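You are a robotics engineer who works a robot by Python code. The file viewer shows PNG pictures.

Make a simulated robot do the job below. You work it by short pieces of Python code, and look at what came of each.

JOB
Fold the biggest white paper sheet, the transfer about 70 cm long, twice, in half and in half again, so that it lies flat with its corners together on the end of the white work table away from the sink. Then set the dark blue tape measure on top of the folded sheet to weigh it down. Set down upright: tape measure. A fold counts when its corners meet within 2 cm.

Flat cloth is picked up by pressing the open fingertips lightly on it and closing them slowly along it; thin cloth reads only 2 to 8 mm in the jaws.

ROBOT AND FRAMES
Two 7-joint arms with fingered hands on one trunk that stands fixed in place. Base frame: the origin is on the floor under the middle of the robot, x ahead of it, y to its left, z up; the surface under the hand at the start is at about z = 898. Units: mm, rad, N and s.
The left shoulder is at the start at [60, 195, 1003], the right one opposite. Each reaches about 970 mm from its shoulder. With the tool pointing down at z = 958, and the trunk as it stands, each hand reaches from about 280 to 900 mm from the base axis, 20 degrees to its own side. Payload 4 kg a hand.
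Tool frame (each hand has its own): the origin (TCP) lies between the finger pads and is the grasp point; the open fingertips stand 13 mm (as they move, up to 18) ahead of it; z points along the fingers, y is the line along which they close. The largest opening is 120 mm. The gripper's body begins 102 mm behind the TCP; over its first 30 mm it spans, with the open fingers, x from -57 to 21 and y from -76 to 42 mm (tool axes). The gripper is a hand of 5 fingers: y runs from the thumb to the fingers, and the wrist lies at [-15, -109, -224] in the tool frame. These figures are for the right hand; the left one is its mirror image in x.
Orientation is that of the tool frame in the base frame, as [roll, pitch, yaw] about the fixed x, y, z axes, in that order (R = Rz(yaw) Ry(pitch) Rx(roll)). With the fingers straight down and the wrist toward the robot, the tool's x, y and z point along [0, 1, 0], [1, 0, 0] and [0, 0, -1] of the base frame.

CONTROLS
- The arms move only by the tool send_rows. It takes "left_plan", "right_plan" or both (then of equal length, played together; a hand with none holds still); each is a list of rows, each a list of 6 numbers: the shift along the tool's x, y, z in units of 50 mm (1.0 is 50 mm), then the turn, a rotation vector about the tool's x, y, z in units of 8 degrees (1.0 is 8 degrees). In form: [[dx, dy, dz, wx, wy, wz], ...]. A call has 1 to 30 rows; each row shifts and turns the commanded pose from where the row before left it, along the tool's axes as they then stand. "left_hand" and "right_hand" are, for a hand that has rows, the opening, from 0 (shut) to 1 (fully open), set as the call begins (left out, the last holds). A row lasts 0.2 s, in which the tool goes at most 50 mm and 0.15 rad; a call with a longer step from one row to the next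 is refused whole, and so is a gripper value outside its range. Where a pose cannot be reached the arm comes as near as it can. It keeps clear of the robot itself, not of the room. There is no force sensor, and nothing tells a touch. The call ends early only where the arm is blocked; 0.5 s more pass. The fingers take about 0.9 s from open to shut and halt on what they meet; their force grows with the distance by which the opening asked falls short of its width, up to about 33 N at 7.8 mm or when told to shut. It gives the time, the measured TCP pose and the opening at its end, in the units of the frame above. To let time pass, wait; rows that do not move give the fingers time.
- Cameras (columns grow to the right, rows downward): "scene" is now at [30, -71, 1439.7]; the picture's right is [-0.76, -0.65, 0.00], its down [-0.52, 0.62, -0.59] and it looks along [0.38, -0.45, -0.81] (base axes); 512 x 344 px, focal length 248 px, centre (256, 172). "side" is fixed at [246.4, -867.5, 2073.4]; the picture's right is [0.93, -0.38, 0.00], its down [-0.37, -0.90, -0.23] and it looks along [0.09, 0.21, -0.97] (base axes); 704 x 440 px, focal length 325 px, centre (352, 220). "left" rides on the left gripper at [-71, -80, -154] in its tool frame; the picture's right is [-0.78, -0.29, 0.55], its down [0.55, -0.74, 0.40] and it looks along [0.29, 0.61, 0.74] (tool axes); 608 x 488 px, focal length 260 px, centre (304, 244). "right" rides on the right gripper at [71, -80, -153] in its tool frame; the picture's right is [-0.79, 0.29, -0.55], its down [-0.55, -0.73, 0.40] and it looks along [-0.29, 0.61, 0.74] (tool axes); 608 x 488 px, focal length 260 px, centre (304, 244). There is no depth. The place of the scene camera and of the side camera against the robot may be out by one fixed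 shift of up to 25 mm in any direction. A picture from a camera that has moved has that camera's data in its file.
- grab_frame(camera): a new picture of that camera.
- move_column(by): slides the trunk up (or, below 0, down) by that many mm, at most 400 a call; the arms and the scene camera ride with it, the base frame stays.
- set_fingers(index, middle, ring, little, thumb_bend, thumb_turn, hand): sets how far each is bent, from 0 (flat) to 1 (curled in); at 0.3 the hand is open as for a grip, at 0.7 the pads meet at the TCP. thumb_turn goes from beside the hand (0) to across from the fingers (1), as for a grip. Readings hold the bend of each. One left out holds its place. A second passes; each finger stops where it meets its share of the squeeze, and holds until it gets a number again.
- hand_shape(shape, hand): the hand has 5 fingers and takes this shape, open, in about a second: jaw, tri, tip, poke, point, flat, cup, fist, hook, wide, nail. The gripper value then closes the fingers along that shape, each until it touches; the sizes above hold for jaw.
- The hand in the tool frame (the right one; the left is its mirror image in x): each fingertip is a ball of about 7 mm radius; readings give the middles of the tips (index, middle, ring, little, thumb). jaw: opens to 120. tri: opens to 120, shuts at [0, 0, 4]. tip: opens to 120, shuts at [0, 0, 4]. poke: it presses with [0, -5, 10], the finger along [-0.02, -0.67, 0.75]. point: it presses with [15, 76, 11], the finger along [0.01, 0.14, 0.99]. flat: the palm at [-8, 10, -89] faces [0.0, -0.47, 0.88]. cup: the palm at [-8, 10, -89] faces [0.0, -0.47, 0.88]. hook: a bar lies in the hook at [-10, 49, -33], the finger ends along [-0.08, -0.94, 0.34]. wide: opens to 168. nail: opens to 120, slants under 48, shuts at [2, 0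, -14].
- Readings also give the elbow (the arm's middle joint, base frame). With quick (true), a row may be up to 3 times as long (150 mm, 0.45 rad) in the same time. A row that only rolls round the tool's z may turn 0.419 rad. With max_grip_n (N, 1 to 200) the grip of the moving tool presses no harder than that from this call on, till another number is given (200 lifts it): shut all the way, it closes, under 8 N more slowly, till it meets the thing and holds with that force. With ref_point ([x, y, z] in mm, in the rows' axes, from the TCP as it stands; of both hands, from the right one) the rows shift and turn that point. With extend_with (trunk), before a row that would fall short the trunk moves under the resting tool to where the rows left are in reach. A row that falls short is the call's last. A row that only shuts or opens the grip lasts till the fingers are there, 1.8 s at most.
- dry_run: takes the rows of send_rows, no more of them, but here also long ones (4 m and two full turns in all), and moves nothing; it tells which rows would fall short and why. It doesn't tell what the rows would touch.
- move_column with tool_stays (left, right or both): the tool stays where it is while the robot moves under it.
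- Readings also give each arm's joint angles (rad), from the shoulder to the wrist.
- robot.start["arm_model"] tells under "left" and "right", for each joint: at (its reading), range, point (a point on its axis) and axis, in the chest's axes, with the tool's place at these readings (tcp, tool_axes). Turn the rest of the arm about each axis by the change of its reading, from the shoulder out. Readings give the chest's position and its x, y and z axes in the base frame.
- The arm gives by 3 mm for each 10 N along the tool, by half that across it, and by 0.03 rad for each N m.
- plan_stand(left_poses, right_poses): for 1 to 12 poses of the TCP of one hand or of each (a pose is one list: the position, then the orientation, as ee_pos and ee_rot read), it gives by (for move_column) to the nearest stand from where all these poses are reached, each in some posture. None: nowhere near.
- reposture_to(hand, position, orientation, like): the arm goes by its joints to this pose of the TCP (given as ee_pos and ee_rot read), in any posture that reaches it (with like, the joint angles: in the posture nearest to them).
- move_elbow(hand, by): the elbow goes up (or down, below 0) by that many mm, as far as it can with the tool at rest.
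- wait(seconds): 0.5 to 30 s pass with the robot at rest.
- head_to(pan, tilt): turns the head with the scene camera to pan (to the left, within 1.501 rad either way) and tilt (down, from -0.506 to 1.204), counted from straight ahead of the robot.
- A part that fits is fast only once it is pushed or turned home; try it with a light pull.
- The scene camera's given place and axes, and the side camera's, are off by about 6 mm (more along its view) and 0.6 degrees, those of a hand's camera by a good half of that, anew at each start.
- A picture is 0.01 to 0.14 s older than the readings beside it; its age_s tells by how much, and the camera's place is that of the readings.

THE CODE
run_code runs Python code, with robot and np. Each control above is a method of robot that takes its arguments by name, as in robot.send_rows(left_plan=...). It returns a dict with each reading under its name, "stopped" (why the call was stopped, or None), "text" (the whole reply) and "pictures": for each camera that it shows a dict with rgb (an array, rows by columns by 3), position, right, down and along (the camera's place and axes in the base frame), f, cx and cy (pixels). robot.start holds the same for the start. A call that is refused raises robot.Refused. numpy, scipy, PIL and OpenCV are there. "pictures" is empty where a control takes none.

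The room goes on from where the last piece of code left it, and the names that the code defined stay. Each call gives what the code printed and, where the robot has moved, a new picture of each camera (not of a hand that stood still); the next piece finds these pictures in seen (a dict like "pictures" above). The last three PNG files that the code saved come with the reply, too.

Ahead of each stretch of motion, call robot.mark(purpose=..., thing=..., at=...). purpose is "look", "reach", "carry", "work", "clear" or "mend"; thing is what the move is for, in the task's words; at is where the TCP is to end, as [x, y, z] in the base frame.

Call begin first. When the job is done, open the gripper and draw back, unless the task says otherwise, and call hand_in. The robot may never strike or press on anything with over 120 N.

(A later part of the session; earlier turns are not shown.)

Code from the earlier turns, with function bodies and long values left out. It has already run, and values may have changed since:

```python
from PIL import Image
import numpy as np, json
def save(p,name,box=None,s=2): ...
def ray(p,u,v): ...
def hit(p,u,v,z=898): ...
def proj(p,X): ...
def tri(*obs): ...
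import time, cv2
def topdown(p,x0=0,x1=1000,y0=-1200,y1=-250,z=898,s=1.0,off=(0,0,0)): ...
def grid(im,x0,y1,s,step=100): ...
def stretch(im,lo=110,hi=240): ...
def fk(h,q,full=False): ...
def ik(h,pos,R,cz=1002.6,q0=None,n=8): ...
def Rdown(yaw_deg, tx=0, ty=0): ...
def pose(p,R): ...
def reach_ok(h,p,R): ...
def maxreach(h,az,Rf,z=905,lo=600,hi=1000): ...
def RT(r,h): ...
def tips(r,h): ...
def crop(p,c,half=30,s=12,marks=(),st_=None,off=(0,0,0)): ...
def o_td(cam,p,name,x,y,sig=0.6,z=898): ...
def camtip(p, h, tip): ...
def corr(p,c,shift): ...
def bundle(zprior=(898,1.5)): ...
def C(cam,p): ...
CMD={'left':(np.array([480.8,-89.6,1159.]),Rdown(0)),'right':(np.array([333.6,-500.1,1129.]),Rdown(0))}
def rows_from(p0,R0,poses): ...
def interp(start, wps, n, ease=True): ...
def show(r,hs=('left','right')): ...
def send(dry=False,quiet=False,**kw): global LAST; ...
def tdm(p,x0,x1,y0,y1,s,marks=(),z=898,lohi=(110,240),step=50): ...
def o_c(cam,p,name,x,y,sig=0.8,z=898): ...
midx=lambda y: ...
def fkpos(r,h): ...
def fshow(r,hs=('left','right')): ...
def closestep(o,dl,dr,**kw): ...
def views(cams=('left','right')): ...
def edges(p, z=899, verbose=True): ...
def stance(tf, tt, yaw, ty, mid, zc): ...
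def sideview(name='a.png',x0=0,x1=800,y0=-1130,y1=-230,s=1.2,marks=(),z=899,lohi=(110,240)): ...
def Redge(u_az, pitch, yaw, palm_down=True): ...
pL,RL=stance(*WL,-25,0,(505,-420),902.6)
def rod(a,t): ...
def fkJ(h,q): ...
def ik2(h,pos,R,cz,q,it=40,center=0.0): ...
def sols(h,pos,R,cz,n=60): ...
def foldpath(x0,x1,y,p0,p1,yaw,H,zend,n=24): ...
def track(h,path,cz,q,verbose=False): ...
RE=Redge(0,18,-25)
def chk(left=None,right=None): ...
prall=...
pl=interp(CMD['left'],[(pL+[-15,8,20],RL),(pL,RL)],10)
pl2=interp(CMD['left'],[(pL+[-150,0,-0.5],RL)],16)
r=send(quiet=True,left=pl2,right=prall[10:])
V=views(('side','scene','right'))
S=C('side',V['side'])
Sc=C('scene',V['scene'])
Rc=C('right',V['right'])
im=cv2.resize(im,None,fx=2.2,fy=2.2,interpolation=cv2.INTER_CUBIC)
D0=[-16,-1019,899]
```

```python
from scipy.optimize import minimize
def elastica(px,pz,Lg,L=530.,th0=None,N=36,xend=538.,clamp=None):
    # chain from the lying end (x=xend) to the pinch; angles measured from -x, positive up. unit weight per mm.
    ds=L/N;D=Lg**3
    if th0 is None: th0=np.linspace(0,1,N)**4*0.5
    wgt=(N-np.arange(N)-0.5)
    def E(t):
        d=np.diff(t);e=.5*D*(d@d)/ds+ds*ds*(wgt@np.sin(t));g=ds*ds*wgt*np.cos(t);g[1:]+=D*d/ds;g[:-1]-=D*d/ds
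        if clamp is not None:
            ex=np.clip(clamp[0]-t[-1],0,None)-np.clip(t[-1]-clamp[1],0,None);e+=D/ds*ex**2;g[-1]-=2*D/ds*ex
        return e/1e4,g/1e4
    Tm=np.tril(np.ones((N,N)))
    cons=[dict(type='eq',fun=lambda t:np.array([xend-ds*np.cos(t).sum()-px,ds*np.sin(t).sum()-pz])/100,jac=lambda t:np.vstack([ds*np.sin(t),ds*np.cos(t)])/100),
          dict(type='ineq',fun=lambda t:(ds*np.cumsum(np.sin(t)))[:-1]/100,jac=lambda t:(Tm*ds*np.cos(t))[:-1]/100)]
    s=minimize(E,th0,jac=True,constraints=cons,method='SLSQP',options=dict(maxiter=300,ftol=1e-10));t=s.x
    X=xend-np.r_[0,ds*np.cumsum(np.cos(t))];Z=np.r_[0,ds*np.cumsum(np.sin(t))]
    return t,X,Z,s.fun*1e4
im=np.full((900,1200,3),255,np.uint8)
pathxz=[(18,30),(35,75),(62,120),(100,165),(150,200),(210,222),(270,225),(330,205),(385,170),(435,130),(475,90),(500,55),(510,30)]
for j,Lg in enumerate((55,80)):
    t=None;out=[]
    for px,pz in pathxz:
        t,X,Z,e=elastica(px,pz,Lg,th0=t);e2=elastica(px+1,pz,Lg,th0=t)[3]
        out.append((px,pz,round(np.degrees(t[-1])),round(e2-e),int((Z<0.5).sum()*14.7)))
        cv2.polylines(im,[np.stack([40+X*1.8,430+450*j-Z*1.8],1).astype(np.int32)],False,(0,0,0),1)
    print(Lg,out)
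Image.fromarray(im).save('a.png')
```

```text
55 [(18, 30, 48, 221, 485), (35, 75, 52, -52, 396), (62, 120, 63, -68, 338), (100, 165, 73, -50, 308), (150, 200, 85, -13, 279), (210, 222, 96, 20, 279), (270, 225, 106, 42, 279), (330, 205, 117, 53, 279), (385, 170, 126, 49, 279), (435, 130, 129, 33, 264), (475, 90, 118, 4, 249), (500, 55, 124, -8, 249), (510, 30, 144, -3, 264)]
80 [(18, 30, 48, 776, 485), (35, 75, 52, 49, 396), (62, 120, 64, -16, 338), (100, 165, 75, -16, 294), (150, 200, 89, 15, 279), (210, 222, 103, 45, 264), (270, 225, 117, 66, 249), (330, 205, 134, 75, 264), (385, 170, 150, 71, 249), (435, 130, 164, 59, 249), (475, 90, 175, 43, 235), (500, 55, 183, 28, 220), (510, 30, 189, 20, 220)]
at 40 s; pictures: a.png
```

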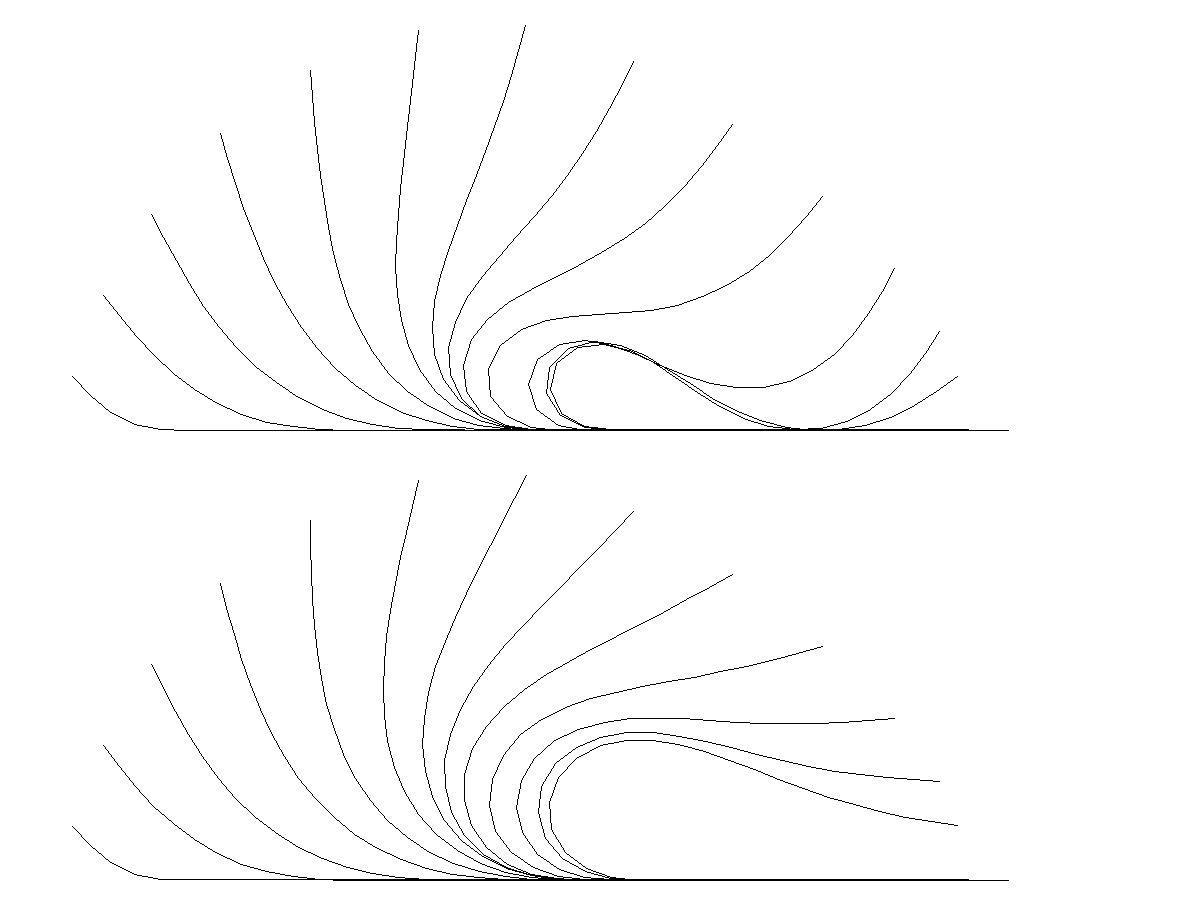

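```python
G1=np.array([11,-672,897.5])
pr=interp(CMD['right'],[((-45,-665,900),RE),(G1,RE)],8)
print(chk(right=pr))
robot.mark(purpose='reach',thing='white paper sheet',at=list(map(float,G1)))
r=send(quiet=True,right=pr,right_hand=0.3);fshow(r,['right'])
V=views(('right',));Image.fromarray(np.clip((V['right']['rgb']/255.)**0.6*300,0,255).astype(np.uint8)).resize((1216,976),Image.LANCZOS).save('a.png')
```

```text
every row is in reach
  right cmd [  11.  -672.   897.5] e [-0.1  1.7  1.7] efk [-1.1  2.6  2.5] rot [ 0.1  0.2 -0.3] [ 0.1  0.  -0.3] w 50.9 [0.53, 0.53, 0.53, 0.53, 0.54, 1.0]
    tool [[5.7, 32.1, 4.4], [-11.2, 32.2, 4.2], [-0.5, -32.6, 4.0]] base [[27.0, -666.9, 927.7], [20.1, -682.1, 930.1], [3.9, -672.6, 867.2]]
at 42 s; pictures: scene, right, side, a.png
```

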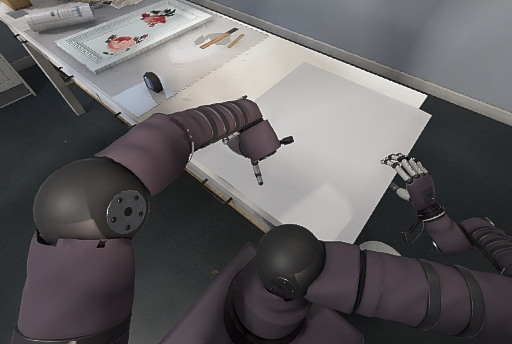

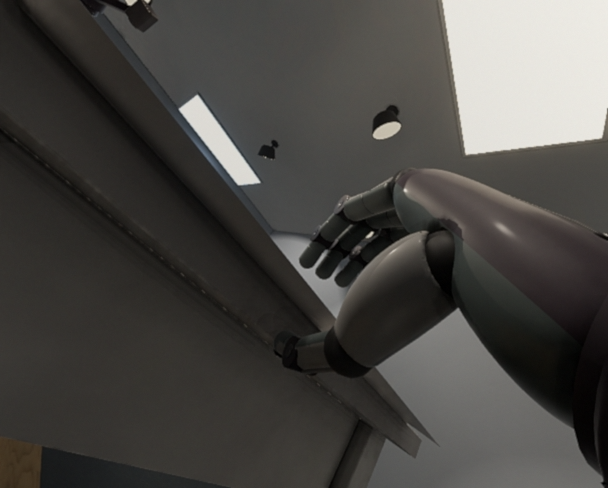

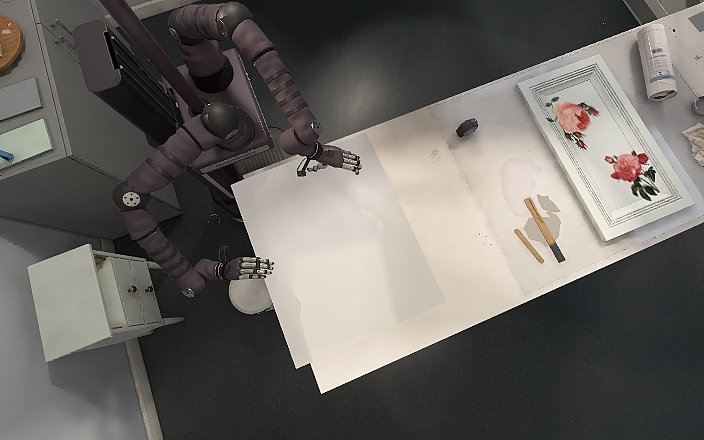

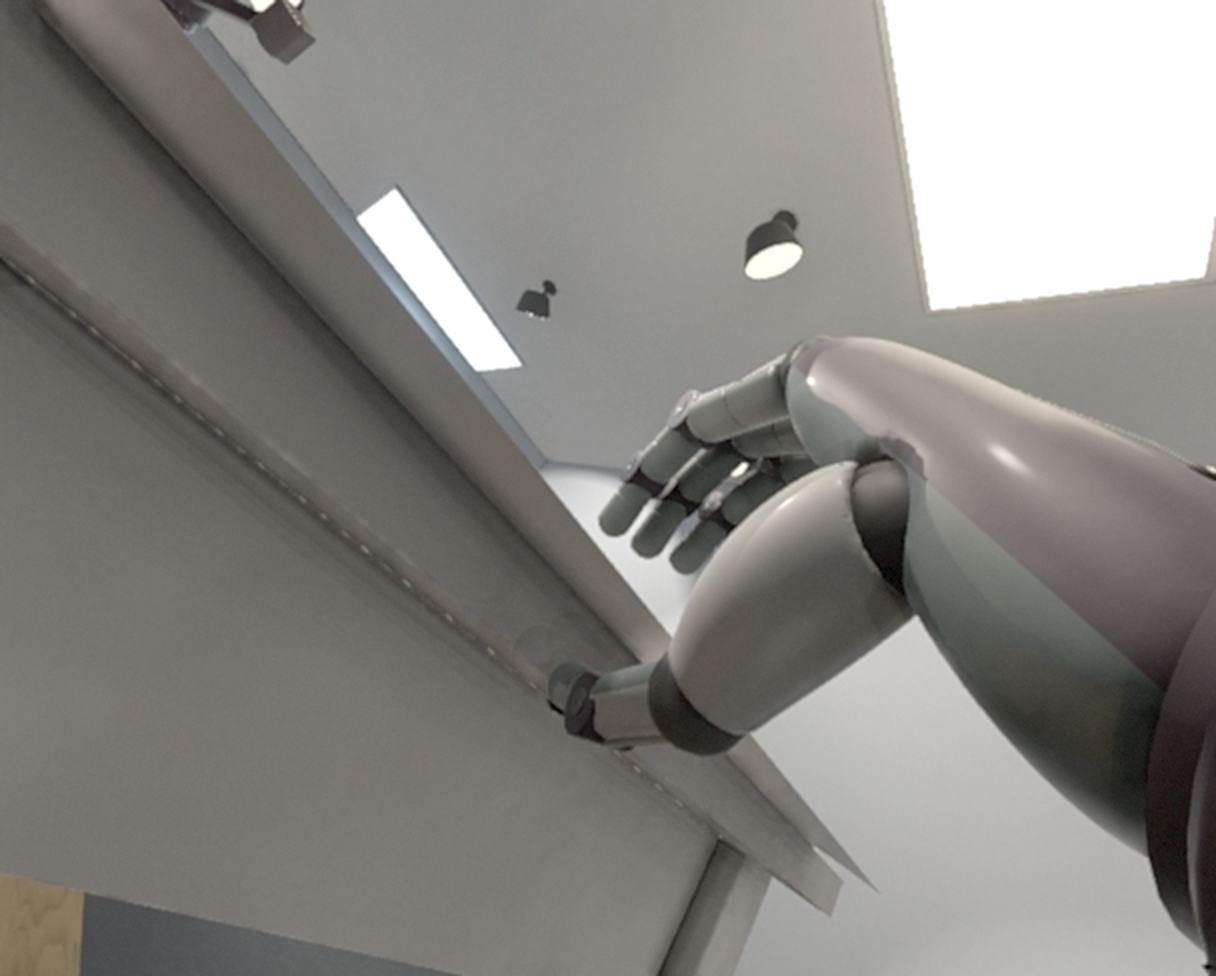

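```python
robot.mark(purpose='work',thing='white paper sheet',at=[22,-672,945])
r=send(quiet=True,right=[(G1+[0,0,1],RE)]*3,right_hand=0.0,max_grip_n=15);fshow(r,['right'])
V=views(('right',));a=np.clip((V['right']['rgb']/255.)**0.6*300,0,255).astype(np.uint8)
r=send(quiet=True,right=interp(CMD['right'],[((13,-672,920),Redge(0,27,-25)),((22,-672,950),Redge(0,40,-25))],5));fshow(r,['right'])
V=views(('right',));b=np.clip((V['right']['rgb']/255.)**0.6*300,0,255).astype(np.uint8)
Image.fromarray(np.hstack([a,b])).resize((1824,732),Image.LANCZOS).save('b.png')
sideview(x0=-200,x1=700,s=1);
```

```text
right cmd [  11.  -672.   898.5] e [-0.1  1.8  0.5] efk [-1.7  2.2  1.1] rot [ 0.1  0.2 -0.3] [ 0.1 -0.1 -0.3] w 26.1 [0.62, 0.64, 0.64, 0.63, 0.6, 1.0]
    tool [[6.1, 20.4, 4.1], [-10.0, 17.3, 4.6], [0.7, -22.2, 3.5]] base [[23.2, -666.3, 916.4], [16.3, -681.1, 915.5], [7.2, -671.1, 876.8]]
  right cmd [  22. -672.  950.] e [1.2 1.4 1.5] efk [0.4 1.2 2.8] rot [ 0.1 -0.1  0.1] [ 0.  -0.1 -0.1] w 0.0 [0.7, 0.71, 0.72, 0.72, 0.7, 1.0]
    tool [[7.7, 5.5, 6.6], [-10.1, 1.2, 6.3], [1.0, -6.3, 4.5]] base [[33.8, -666.4, 949.8], [25.1, -682.4, 951.5], [22.6, -671.6, 943.8]]
at 46 s; pictures: scene, right, side, b.png, a.png
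```

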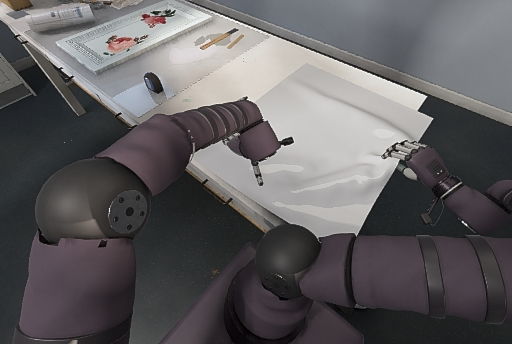

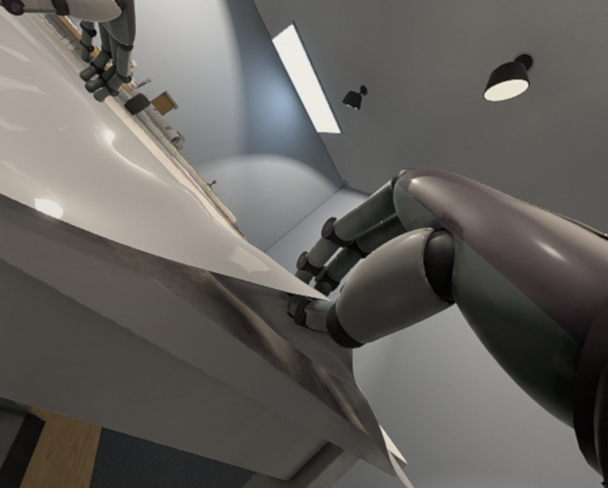

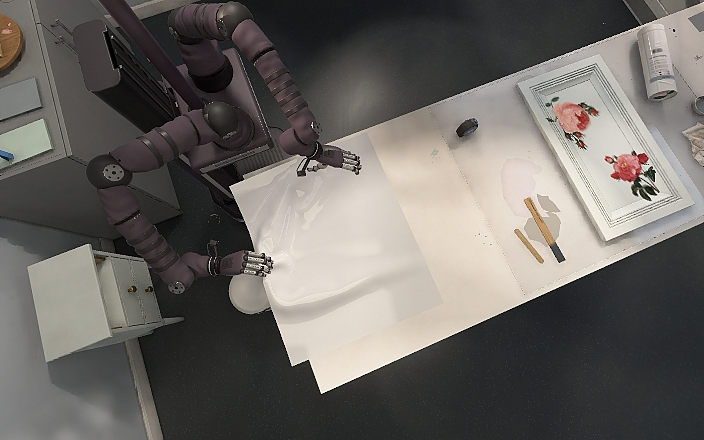

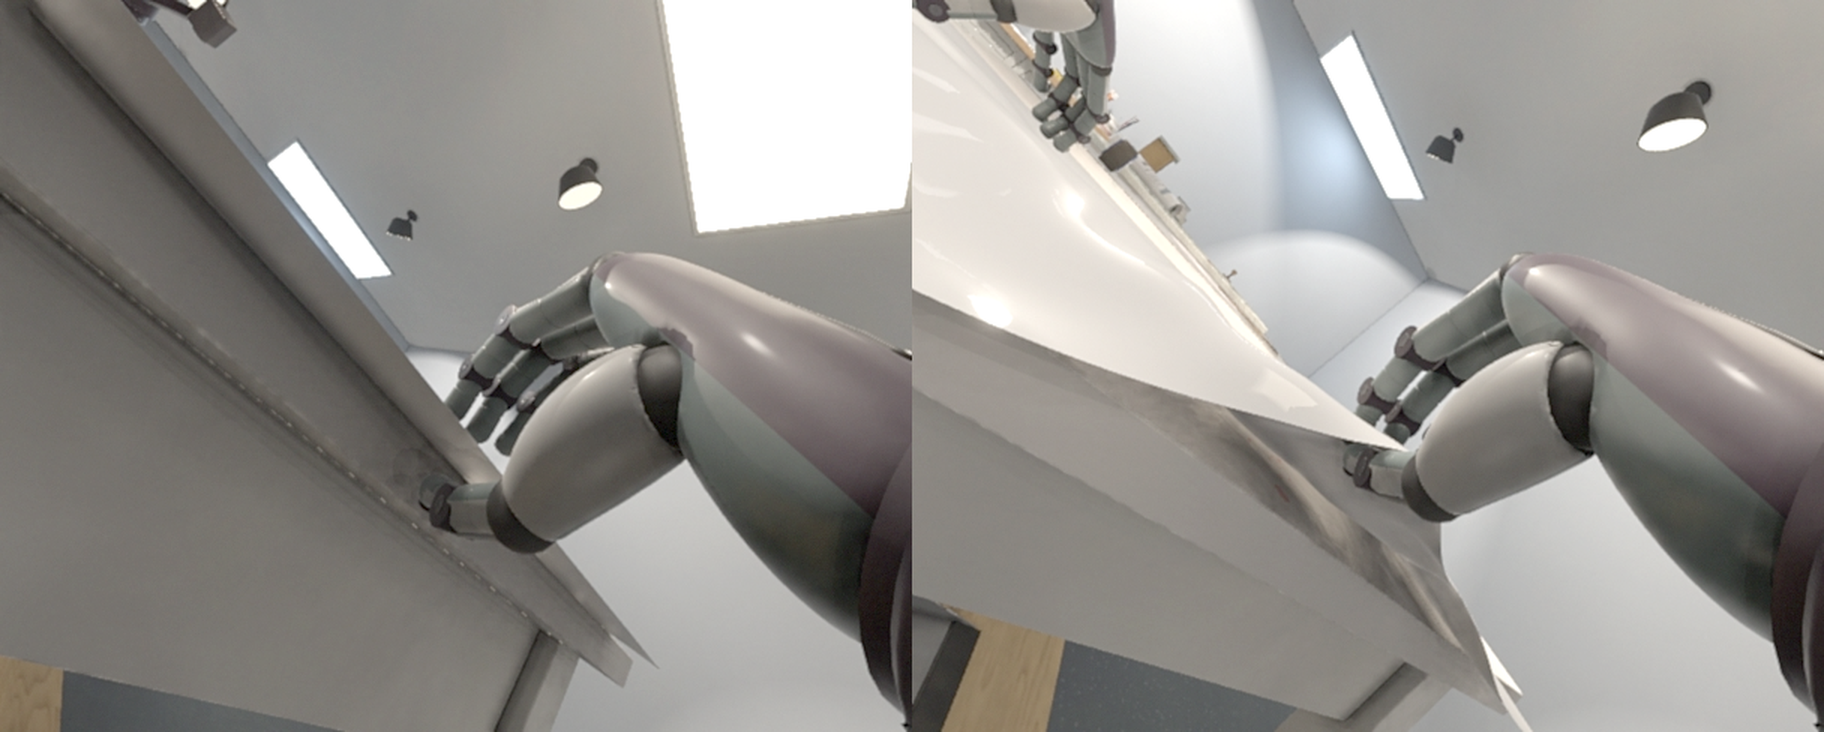

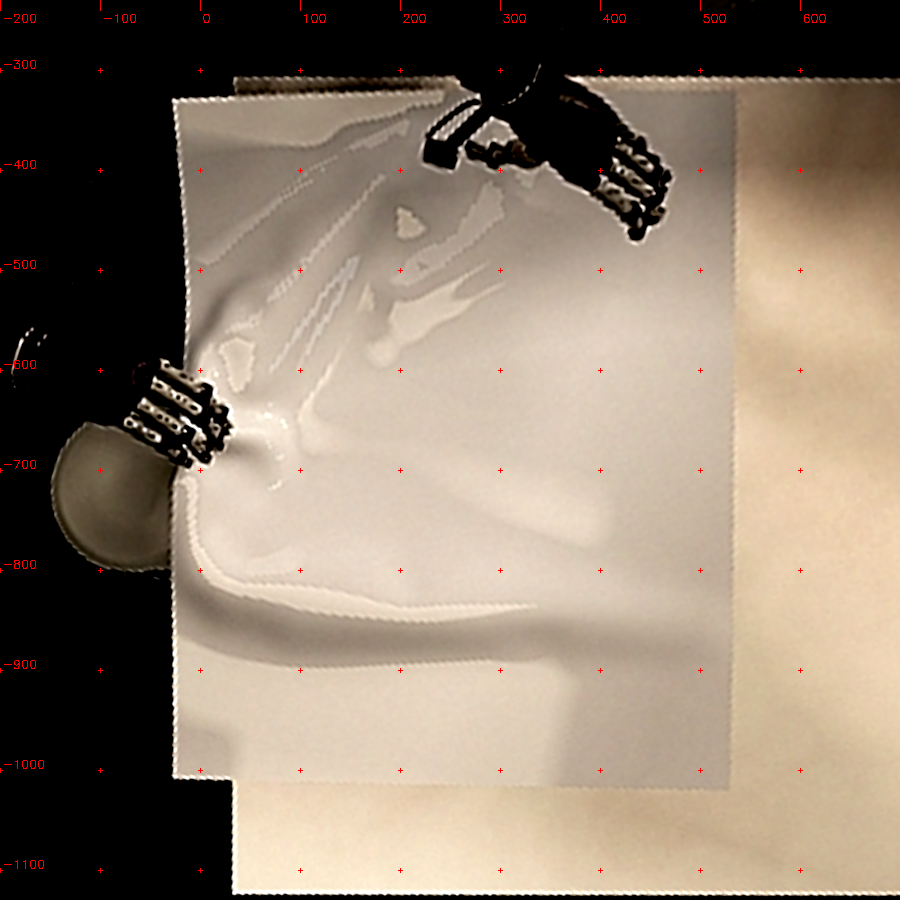

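```python
V=views(('side','scene','right','left'))
g=lambda im,k=0.7,m=290: np.clip((im/255.)**k*m,0,255).astype(np.uint8)
Image.fromarray(g(V['right']['rgb'])).crop((0,150,460,488)).resize((1610,1183),Image.BICUBIC).save('a.png')
Image.fromarray(stretch(V['scene']['rgb'],90,230)).crop((180,50,450,280)).resize((1215,1035),Image.BICUBIC).save('b.png')
Image.fromarray(stretch(V['left']['rgb'],90,230)).resize((1216,976),Image.BICUBIC).save('c.png')
import os;print(os.cpu_count())
import shutil;print(shutil.which('gcc'),shutil.which('cc'),shutil.which('g++'))
try:
    import numba;print('numba')
except Exception as e: print(e)
```

```text
2
None None None
No module named 'numba'
at 46 s; pictures: a.png, b.png, c.png
```

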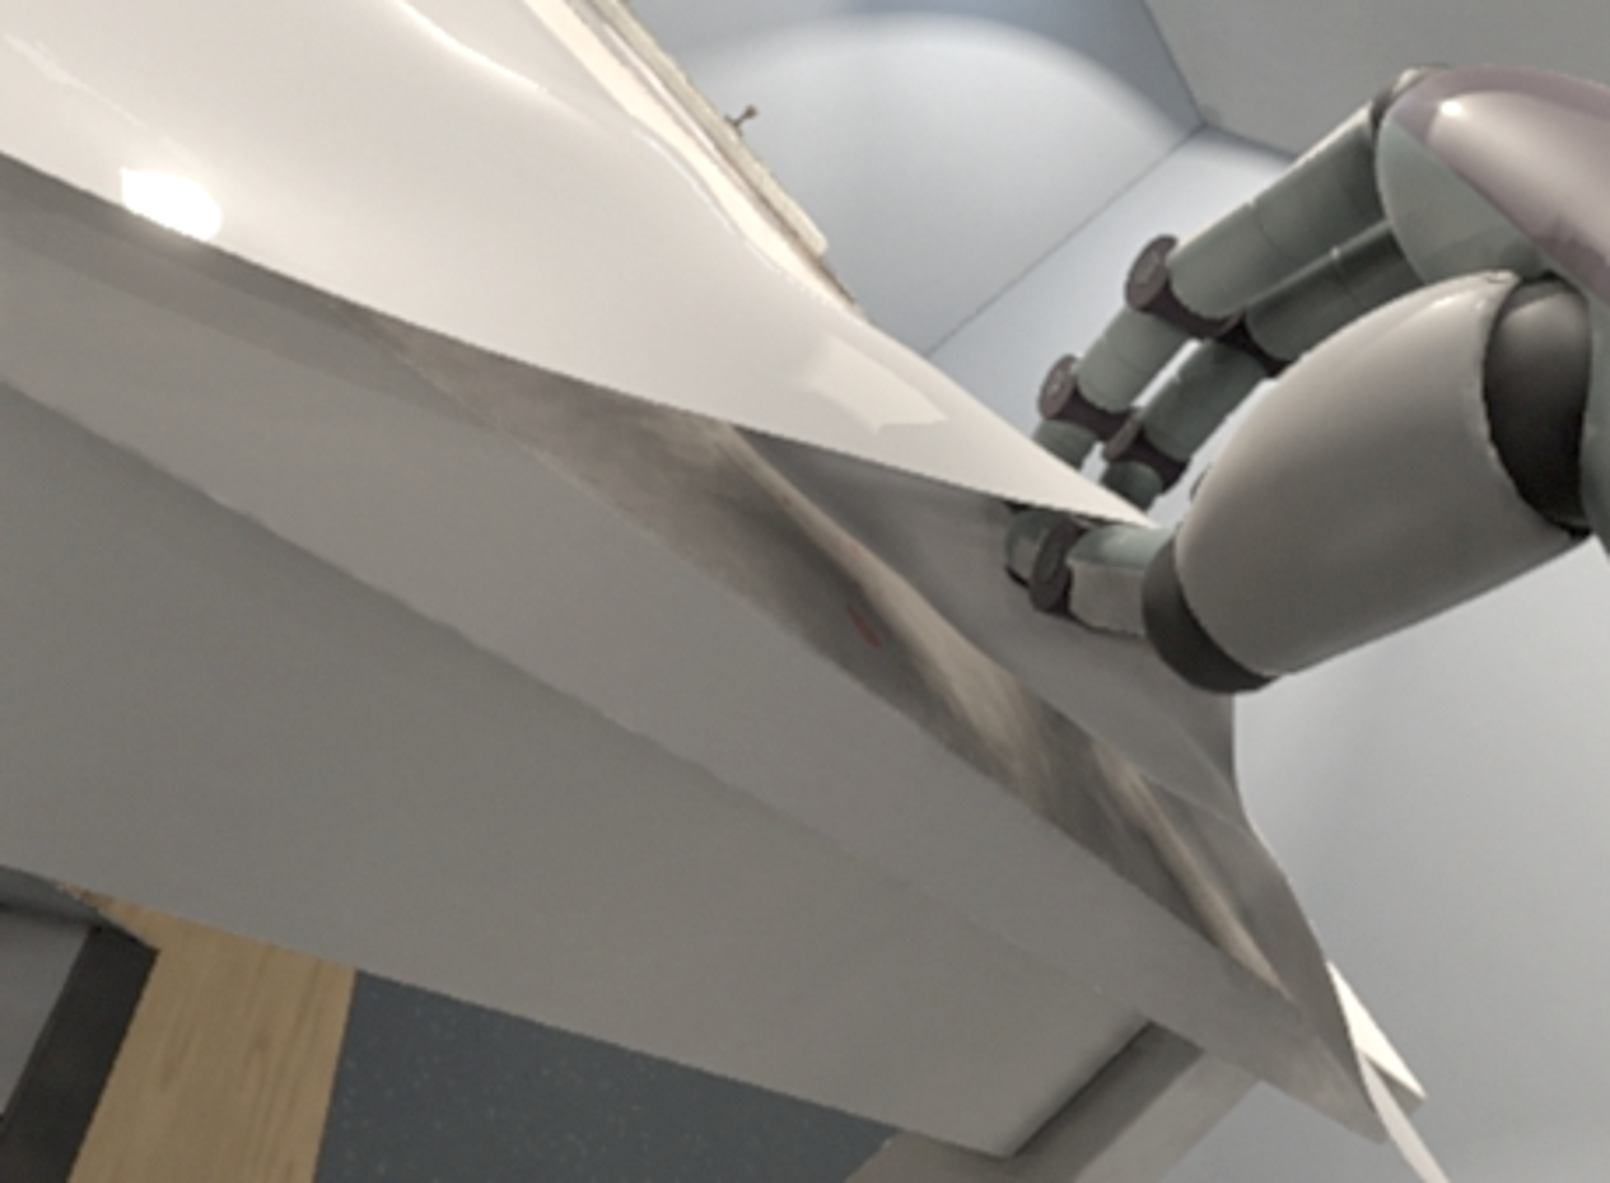

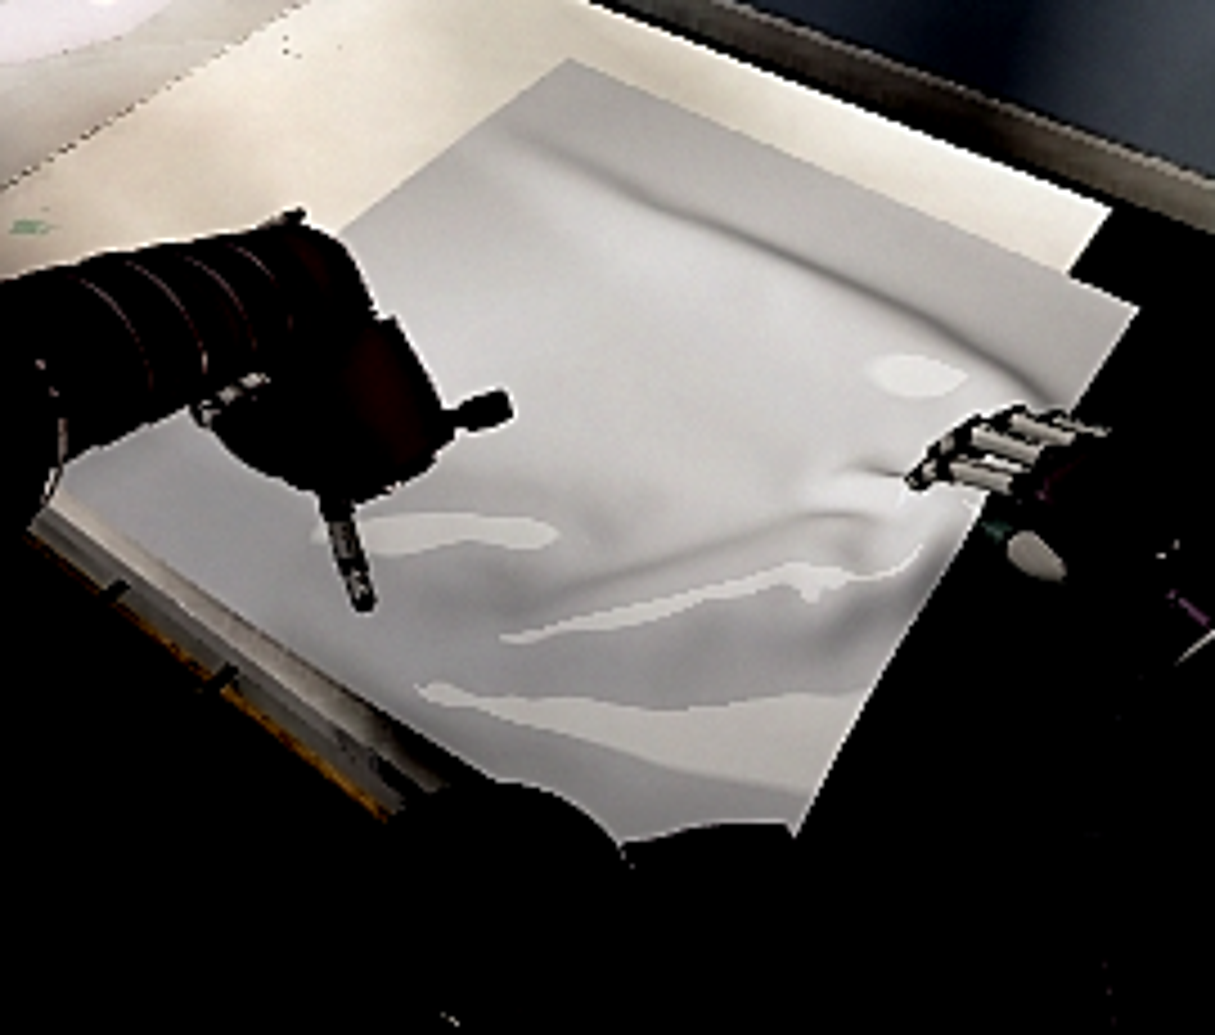

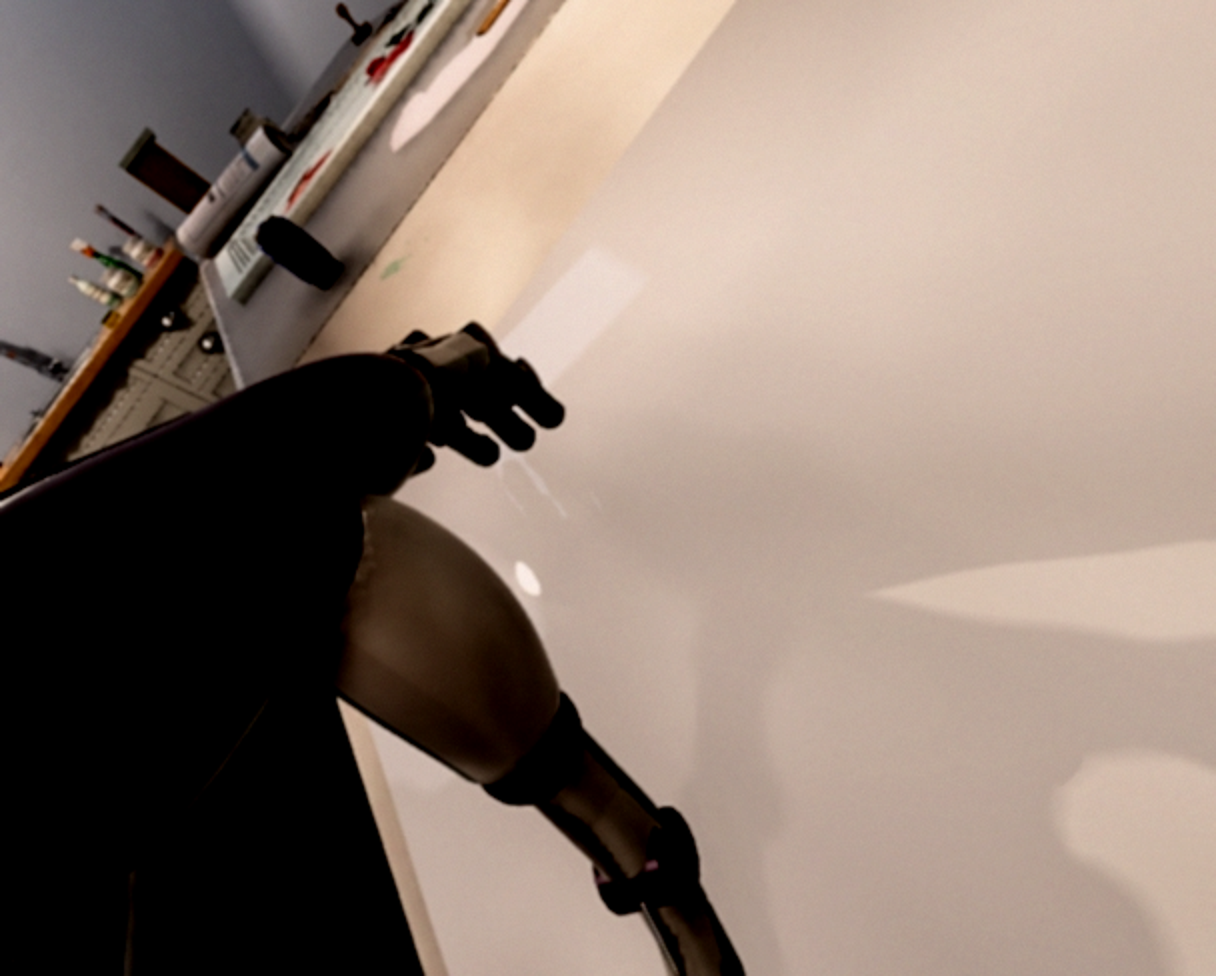

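```python
import scipy.sparse as sp
class Sheet:
    def __init__(s,W=.559,H=.698,nx=13,ny=15,Lg=.065,mu=.35,x0=-.018,y0=-1.02,rho=.09,k=500.):
        s.nx,s.ny,s.mu,s.k=nx,ny,mu,k
        X,Y=np.meshgrid(np.linspace(0,W,nx),np.linspace(0,H,ny),indexing='ij');s.U=np.stack([X+x0,Y+y0,0*X],-1).reshape(-1,3);n=nx*ny
        T=[];I=lambda i,j:i*ny+j
        for i in range(nx-1):
            for j in range(ny-1):
                a,b,c,d=I(i,j),I(i+1,j),I(i+1,j+1),I(i,j+1);T+=[(a,b,c),(a,c,d)] if (i+j)%2 else [(a,b,d),(b,c,d)]
        s.T=np.array(T);E={}
        for t in T:
            for q in range(3): E.setdefault(tuple(sorted((t[q],t[(q+1)%3]))),[]).append(t[(q+2)%3])
        e=np.array(list(E));s.G=sp.csr_matrix((np.r_[np.ones(len(e)),-np.ones(len(e))],(np.r_[np.arange(len(e)),np.arange(len(e))],np.r_[e[:,0],e[:,1]])),(len(e),n));s.GT=s.G.T.tocsr()
        s.L0=np.linalg.norm(s.G@s.U,axis=1)[:,None];A=W*H/len(T);s.m=np.zeros(n);np.add.at(s.m,s.T.ravel(),rho*A/3);s.m=s.m[:,None]
        Q=np.zeros((n,n));D=rho*9.81*Lg**3;U=s.U
        cot=lambda a,b:a@b/np.linalg.norm(np.cross(a,b))
        for (a,b),o in E.items():
            if len(o)<2: continue
            c,d=o;e0=U[b]-U[a];c1,c2,c3,c4=cot(e0,U[c]-U[a]),cot(e0,U[d]-U[a]),cot(-e0,U[c]-U[b]),cot(-e0,U[d]-U[b])
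            K=np.array([c3+c4,c1+c2,-c1-c3,-c2-c4]);Q[np.ix_([a,b,c,d],[a,b,c,d])]+=np.outer(K,K)/(2*A)
        w=(U[:,0]**2/2);Q*=D*W*H*(nx-2)/(nx-1)/(w@Q@w);s.Q=sp.csr_matrix(Q);s.x=U.copy();s.v=0*U
    def bary(s,p):
        d=np.linalg.norm(s.U[:,:2]-p,axis=1)
        for t in s.T[np.argsort(d[s.T].sum(1))[:8]]:
            w=np.linalg.solve(np.vstack([s.U[t,:2].T,np.ones(3)]),np.r_[p,1])
            if w.min()>-1e-9: v=np.zeros(len(s.U));v[t]=w;return v
    def run(s,Wm,f,T,kp=150.,dt=1.5e-4,damp=4.):
        x,v,m=s.x,s.v,s.m;N=int(T/dt)
        for i in range(N):
            if i%20==0: tg=f(i/N)
            d=s.G@x;l=np.sqrt((d*d).sum(1))[:,None];F=-(s.GT@(s.k*(1-s.L0/l)*d))-s.Q@x+Wm.T@(kp*(tg-Wm@x))
            v+=dt*(F/m-damp*v);v[:,2]-=9.81*dt
            on=(x[:,2]+v[:,2]*dt<0)&(x[:,0]>.033)&(x[:,2]>-.004)|((x[:,2]+v[:,2]*dt<-.004)&(x[:,0]>-.04))
            j=np.where(on,np.maximum(-v[:,2],0),0);v[:,2]+=j;sp_=np.hypot(v[:,0],v[:,1])+1e-12;v[:,:2]*=np.clip(1-s.mu*j/sp_,0,1)[:,None];x+=dt*v
    def draw(s,sz=300):
        im=np.full((sz,sz,3),255,np.uint8);az,el=np.radians(-60),np.radians(25)
        r=np.array([-np.sin(az),np.cos(az),0]);u=np.array([-np.cos(az)*np.sin(el),-np.sin(az)*np.sin(el),np.cos(el)]);w=np.cross(r,u)
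        c=s.x-[.28,-.67,.05];p=np.stack([c@r,-c@u],1)*sz/.9+sz/2
        for t in s.T[np.argsort((c@w)[s.T].sum(1))]:
            n=np.cross(s.x[t[1]]-s.x[t[0]],s.x[t[2]]-s.x[t[0]]);n/=np.linalg.norm(n);b=int(110+130*abs(n@[.3,-.3,.9]))
            cv2.fillConvexPoly(im,p[t].astype(np.int32),(b,b,b) if n@w>0 else (b,b//2,b//3));cv2.polylines(im,[p[t].astype(np.int32)],True,(90,90,90),1)
        return im
def simfold(path,Lg=.065,unpin=3,yp=-.672,T=.45,**kw):
    s=Sheet(Lg=Lg,**kw);mats=[(.012,yp+.010),(.012,yp-.010),(-.012,yp)];pins=[(.271,-.383),(.436,-.458)]
    Wm=np.array([s.bary(np.array(p)) for p in mats+pins]);prev=np.array([12,0,0.]);ims=[];log=[]
    for i,q in enumerate(path):
        q=np.array(q,float);n=5 if i<unpin else 3
        def f(t):
            x,z,a=prev+(q-prev)*t;a=np.radians(a)
            return np.array([[x/1e3,yp+.01,z/1e3],[x/1e3,yp-.01,z/1e3],[x/1e3-.024*np.cos(a),yp,z/1e3+.024*np.sin(a)]]+[[*p,0] for p in pins])[:n]
        s.run(Wm[:n],f,T,kp=np.array([150,150,8,150,150.])[:n,None]);prev=q;ims.append(s.draw())
        log.append(np.round(s.x[[0,s.ny-1,-s.ny,-1]]*1e3).astype(int).tolist())
    return s,ims,log
def sheetimg(ims,name,cols=6):
    ims=ims+[np.full_like(ims[0],255)]*(-len(ims)%cols);Image.fromarray(np.vstack([np.hstack(ims[i:i+cols]) for i in range(0,len(ims),cols)])).save(name)
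pathA=[(22,50,30),(40,90,55),(70,135,75),(105,170,90),(150,205,100),(210,222,110),(270,225,120),(330,205,130),(385,170,135),(435,130,140),(480,80,145),(510,30,150)]
t0=time.time();s,ims,log=simfold(pathA);print(time.time()-t0)
for l in log: print(l)
sheetimg(ims,'a.png')
```

```text
11.957344770431519
[[-17, -1018, 25], [-17, -323, 24], [541, -1020, 0], [541, -322, 0]]
[[-9, -1017, 67], [-9, -325, 67], [540, -1020, 0], [541, -322, 0]]
[[10, -1015, 118], [17, -325, 128], [539, -1021, 0], [541, -322, 0]]
[[43, -1016, 169], [45, -326, 170], [538, -1020, 0], [539, -322, 0]]
[[100, -1017, 221], [100, -325, 221], [537, -1020, 0], [538, -322, 0]]
[[200, -1020, 251], [201, -322, 251], [537, -1020, 0], [538, -322, 0]]
[[384, -996, 172], [385, -346, 173], [538, -1020, 0], [538, -322, 0]]
[[429, -923, 0], [430, -419, 0], [538, -1020, 0], [538, -322, 0]]
[[453, -964, 0], [454, -379, 0], [538, -1020, 0], [538, -322, 0]]
[[478, -990, 0], [478, -351, 0], [538, -1020, 0], [538, -322, 0]]
[[527, -1003, 0], [525, -338, 0], [537, -1020, 0], [538, -322, 0]]
[[544, -1018, 0], [543, -324, 0], [543, -1020, 0], [542, -323, 0]]
at 46 s; pictures: a.png
```

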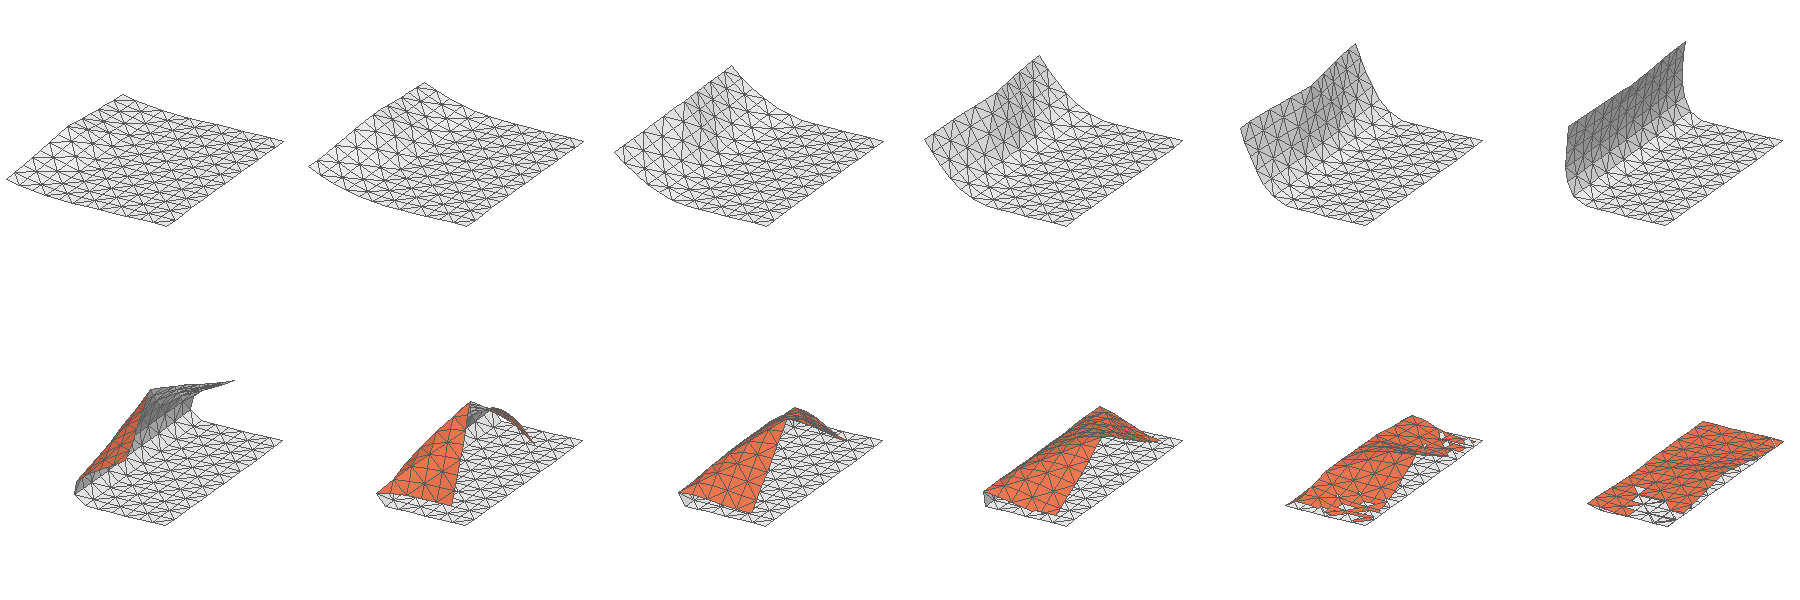

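```python
pathB=[(22,50,30),(50,80,60),(90,115,85),(140,145,105),(195,160,120),(250,160,130),(305,145,138),(360,120,144),(410,95,148),(455,68,150),(490,45,150),(510,30,150)]
allims=[]
for Lg,k,path in [(.045,100.,pathA),(.045,100.,pathB),(.033,60.,pathA),(.033,60.,pathB)]:
    s,ims,log=simfold(path,Lg=Lg,k=k,T=.55);allims+=[ims[i] for i in (0,3,5,7,9,11)];print(Lg,log[0][:2],log[-1])
sheetimg(allims,'a.png')
```

```text
0.045 [[-20, -1016, -3], [-20, -326, -3]] [[543, -1018, 0], [543, -324, 0], [542, -1020, 0], [543, -322, 0]]
0.045 [[-20, -1016, -3], [-20, -326, -3]] [[544, -1018, 0], [543, -323, 0], [637, -1020, 0], [635, -322, 0]]
0.033 [[-20, -1015, -4], [-20, -326, -4]] [[542, -1018, 0], [543, -324, 0], [541, -1020, 0], [542, -322, 0]]
0.033 [[-20, -1015, -4], [-20, -326, -4]] [[550, -1016, 0], [548, -327, 0], [549, -1020, 0], [548, -322, 0]]
at 46 s; pictures: a.png
```

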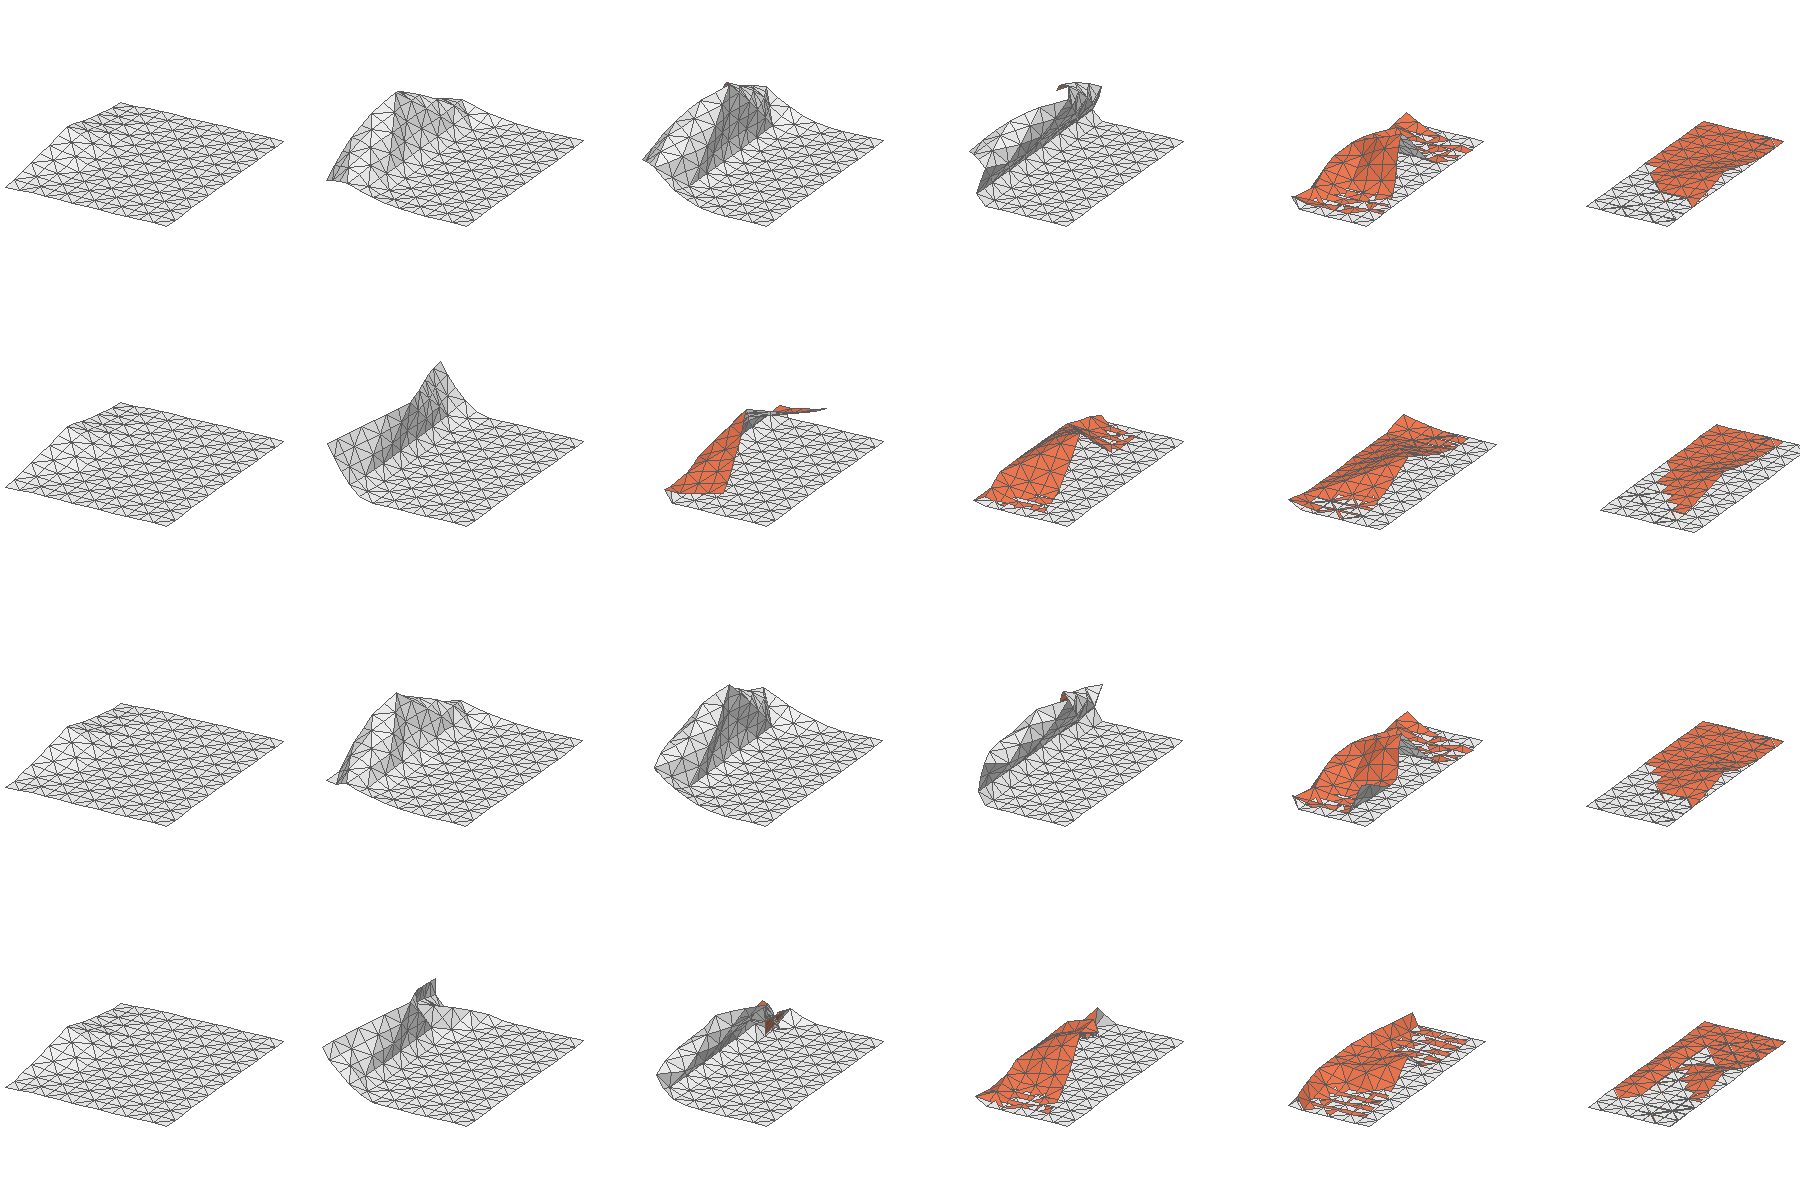

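```python
def fp(x,z,a,y=-672,yaw=-25): return (np.array([x,y,899.+z]),Redge(0,a,yaw))
full=interp(CMD['right'],[fp(52,82,62),fp(92,120,82),fp(145,160,97),fp(205,190,108),fp(265,198,116),fp(325,185,122),fp(385,150,127),fp(440,110,130),fp(485,65,133),fp(510,35,135)],28,ease=False)
print(chk(right=full))
robot.mark(purpose='work',thing='white paper sheet',at=[92,-672,1019])
r=send(quiet=True,right=interp(CMD['right'],[fp(52,82,62),fp(92,120,82)],9));fshow(r,['right'])
def look(cams=('scene','side'),name='a.png'):
    V=views(cams);out=[]
    for c in cams:
        im=Image.fromarray(stretch(V[c]['rgb'],40,240))
        if c=='scene': im=im.crop((130,30,450,290)).resize((960,780),Image.BICUBIC)
        elif c=='side': im=im.crop((210,90,510,390)).resize((780,780),Image.BICUBIC)
        else: im=im.resize((972,780),Image.BICUBIC)
        out.append(np.array(im))
    Image.fromarray(np.hstack(out)).save(name);return V
look();
```

```text
every row is in reach
  right cmd [  92. -672. 1019.] e [-0.9 -0.7  0.1] efk [-1.3  0.9  2.4] rot [-0.1  0.2 -0.2] [-0.2  0.1 -0.2] w 0.0 [0.7, 0.71, 0.72, 0.72, 0.7, 1.0]
    tool [[7.7, 5.5, 6.6], [-10.0, 1.9, 5.8], [0.6, -4.0, 4.3]] base [[97.8, -668.5, 1010.7], [93.2, -684.2, 1018.3], [87.7, -674.0, 1014.4]]
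at 48 s; pictures: scene, right, side, a.png
```

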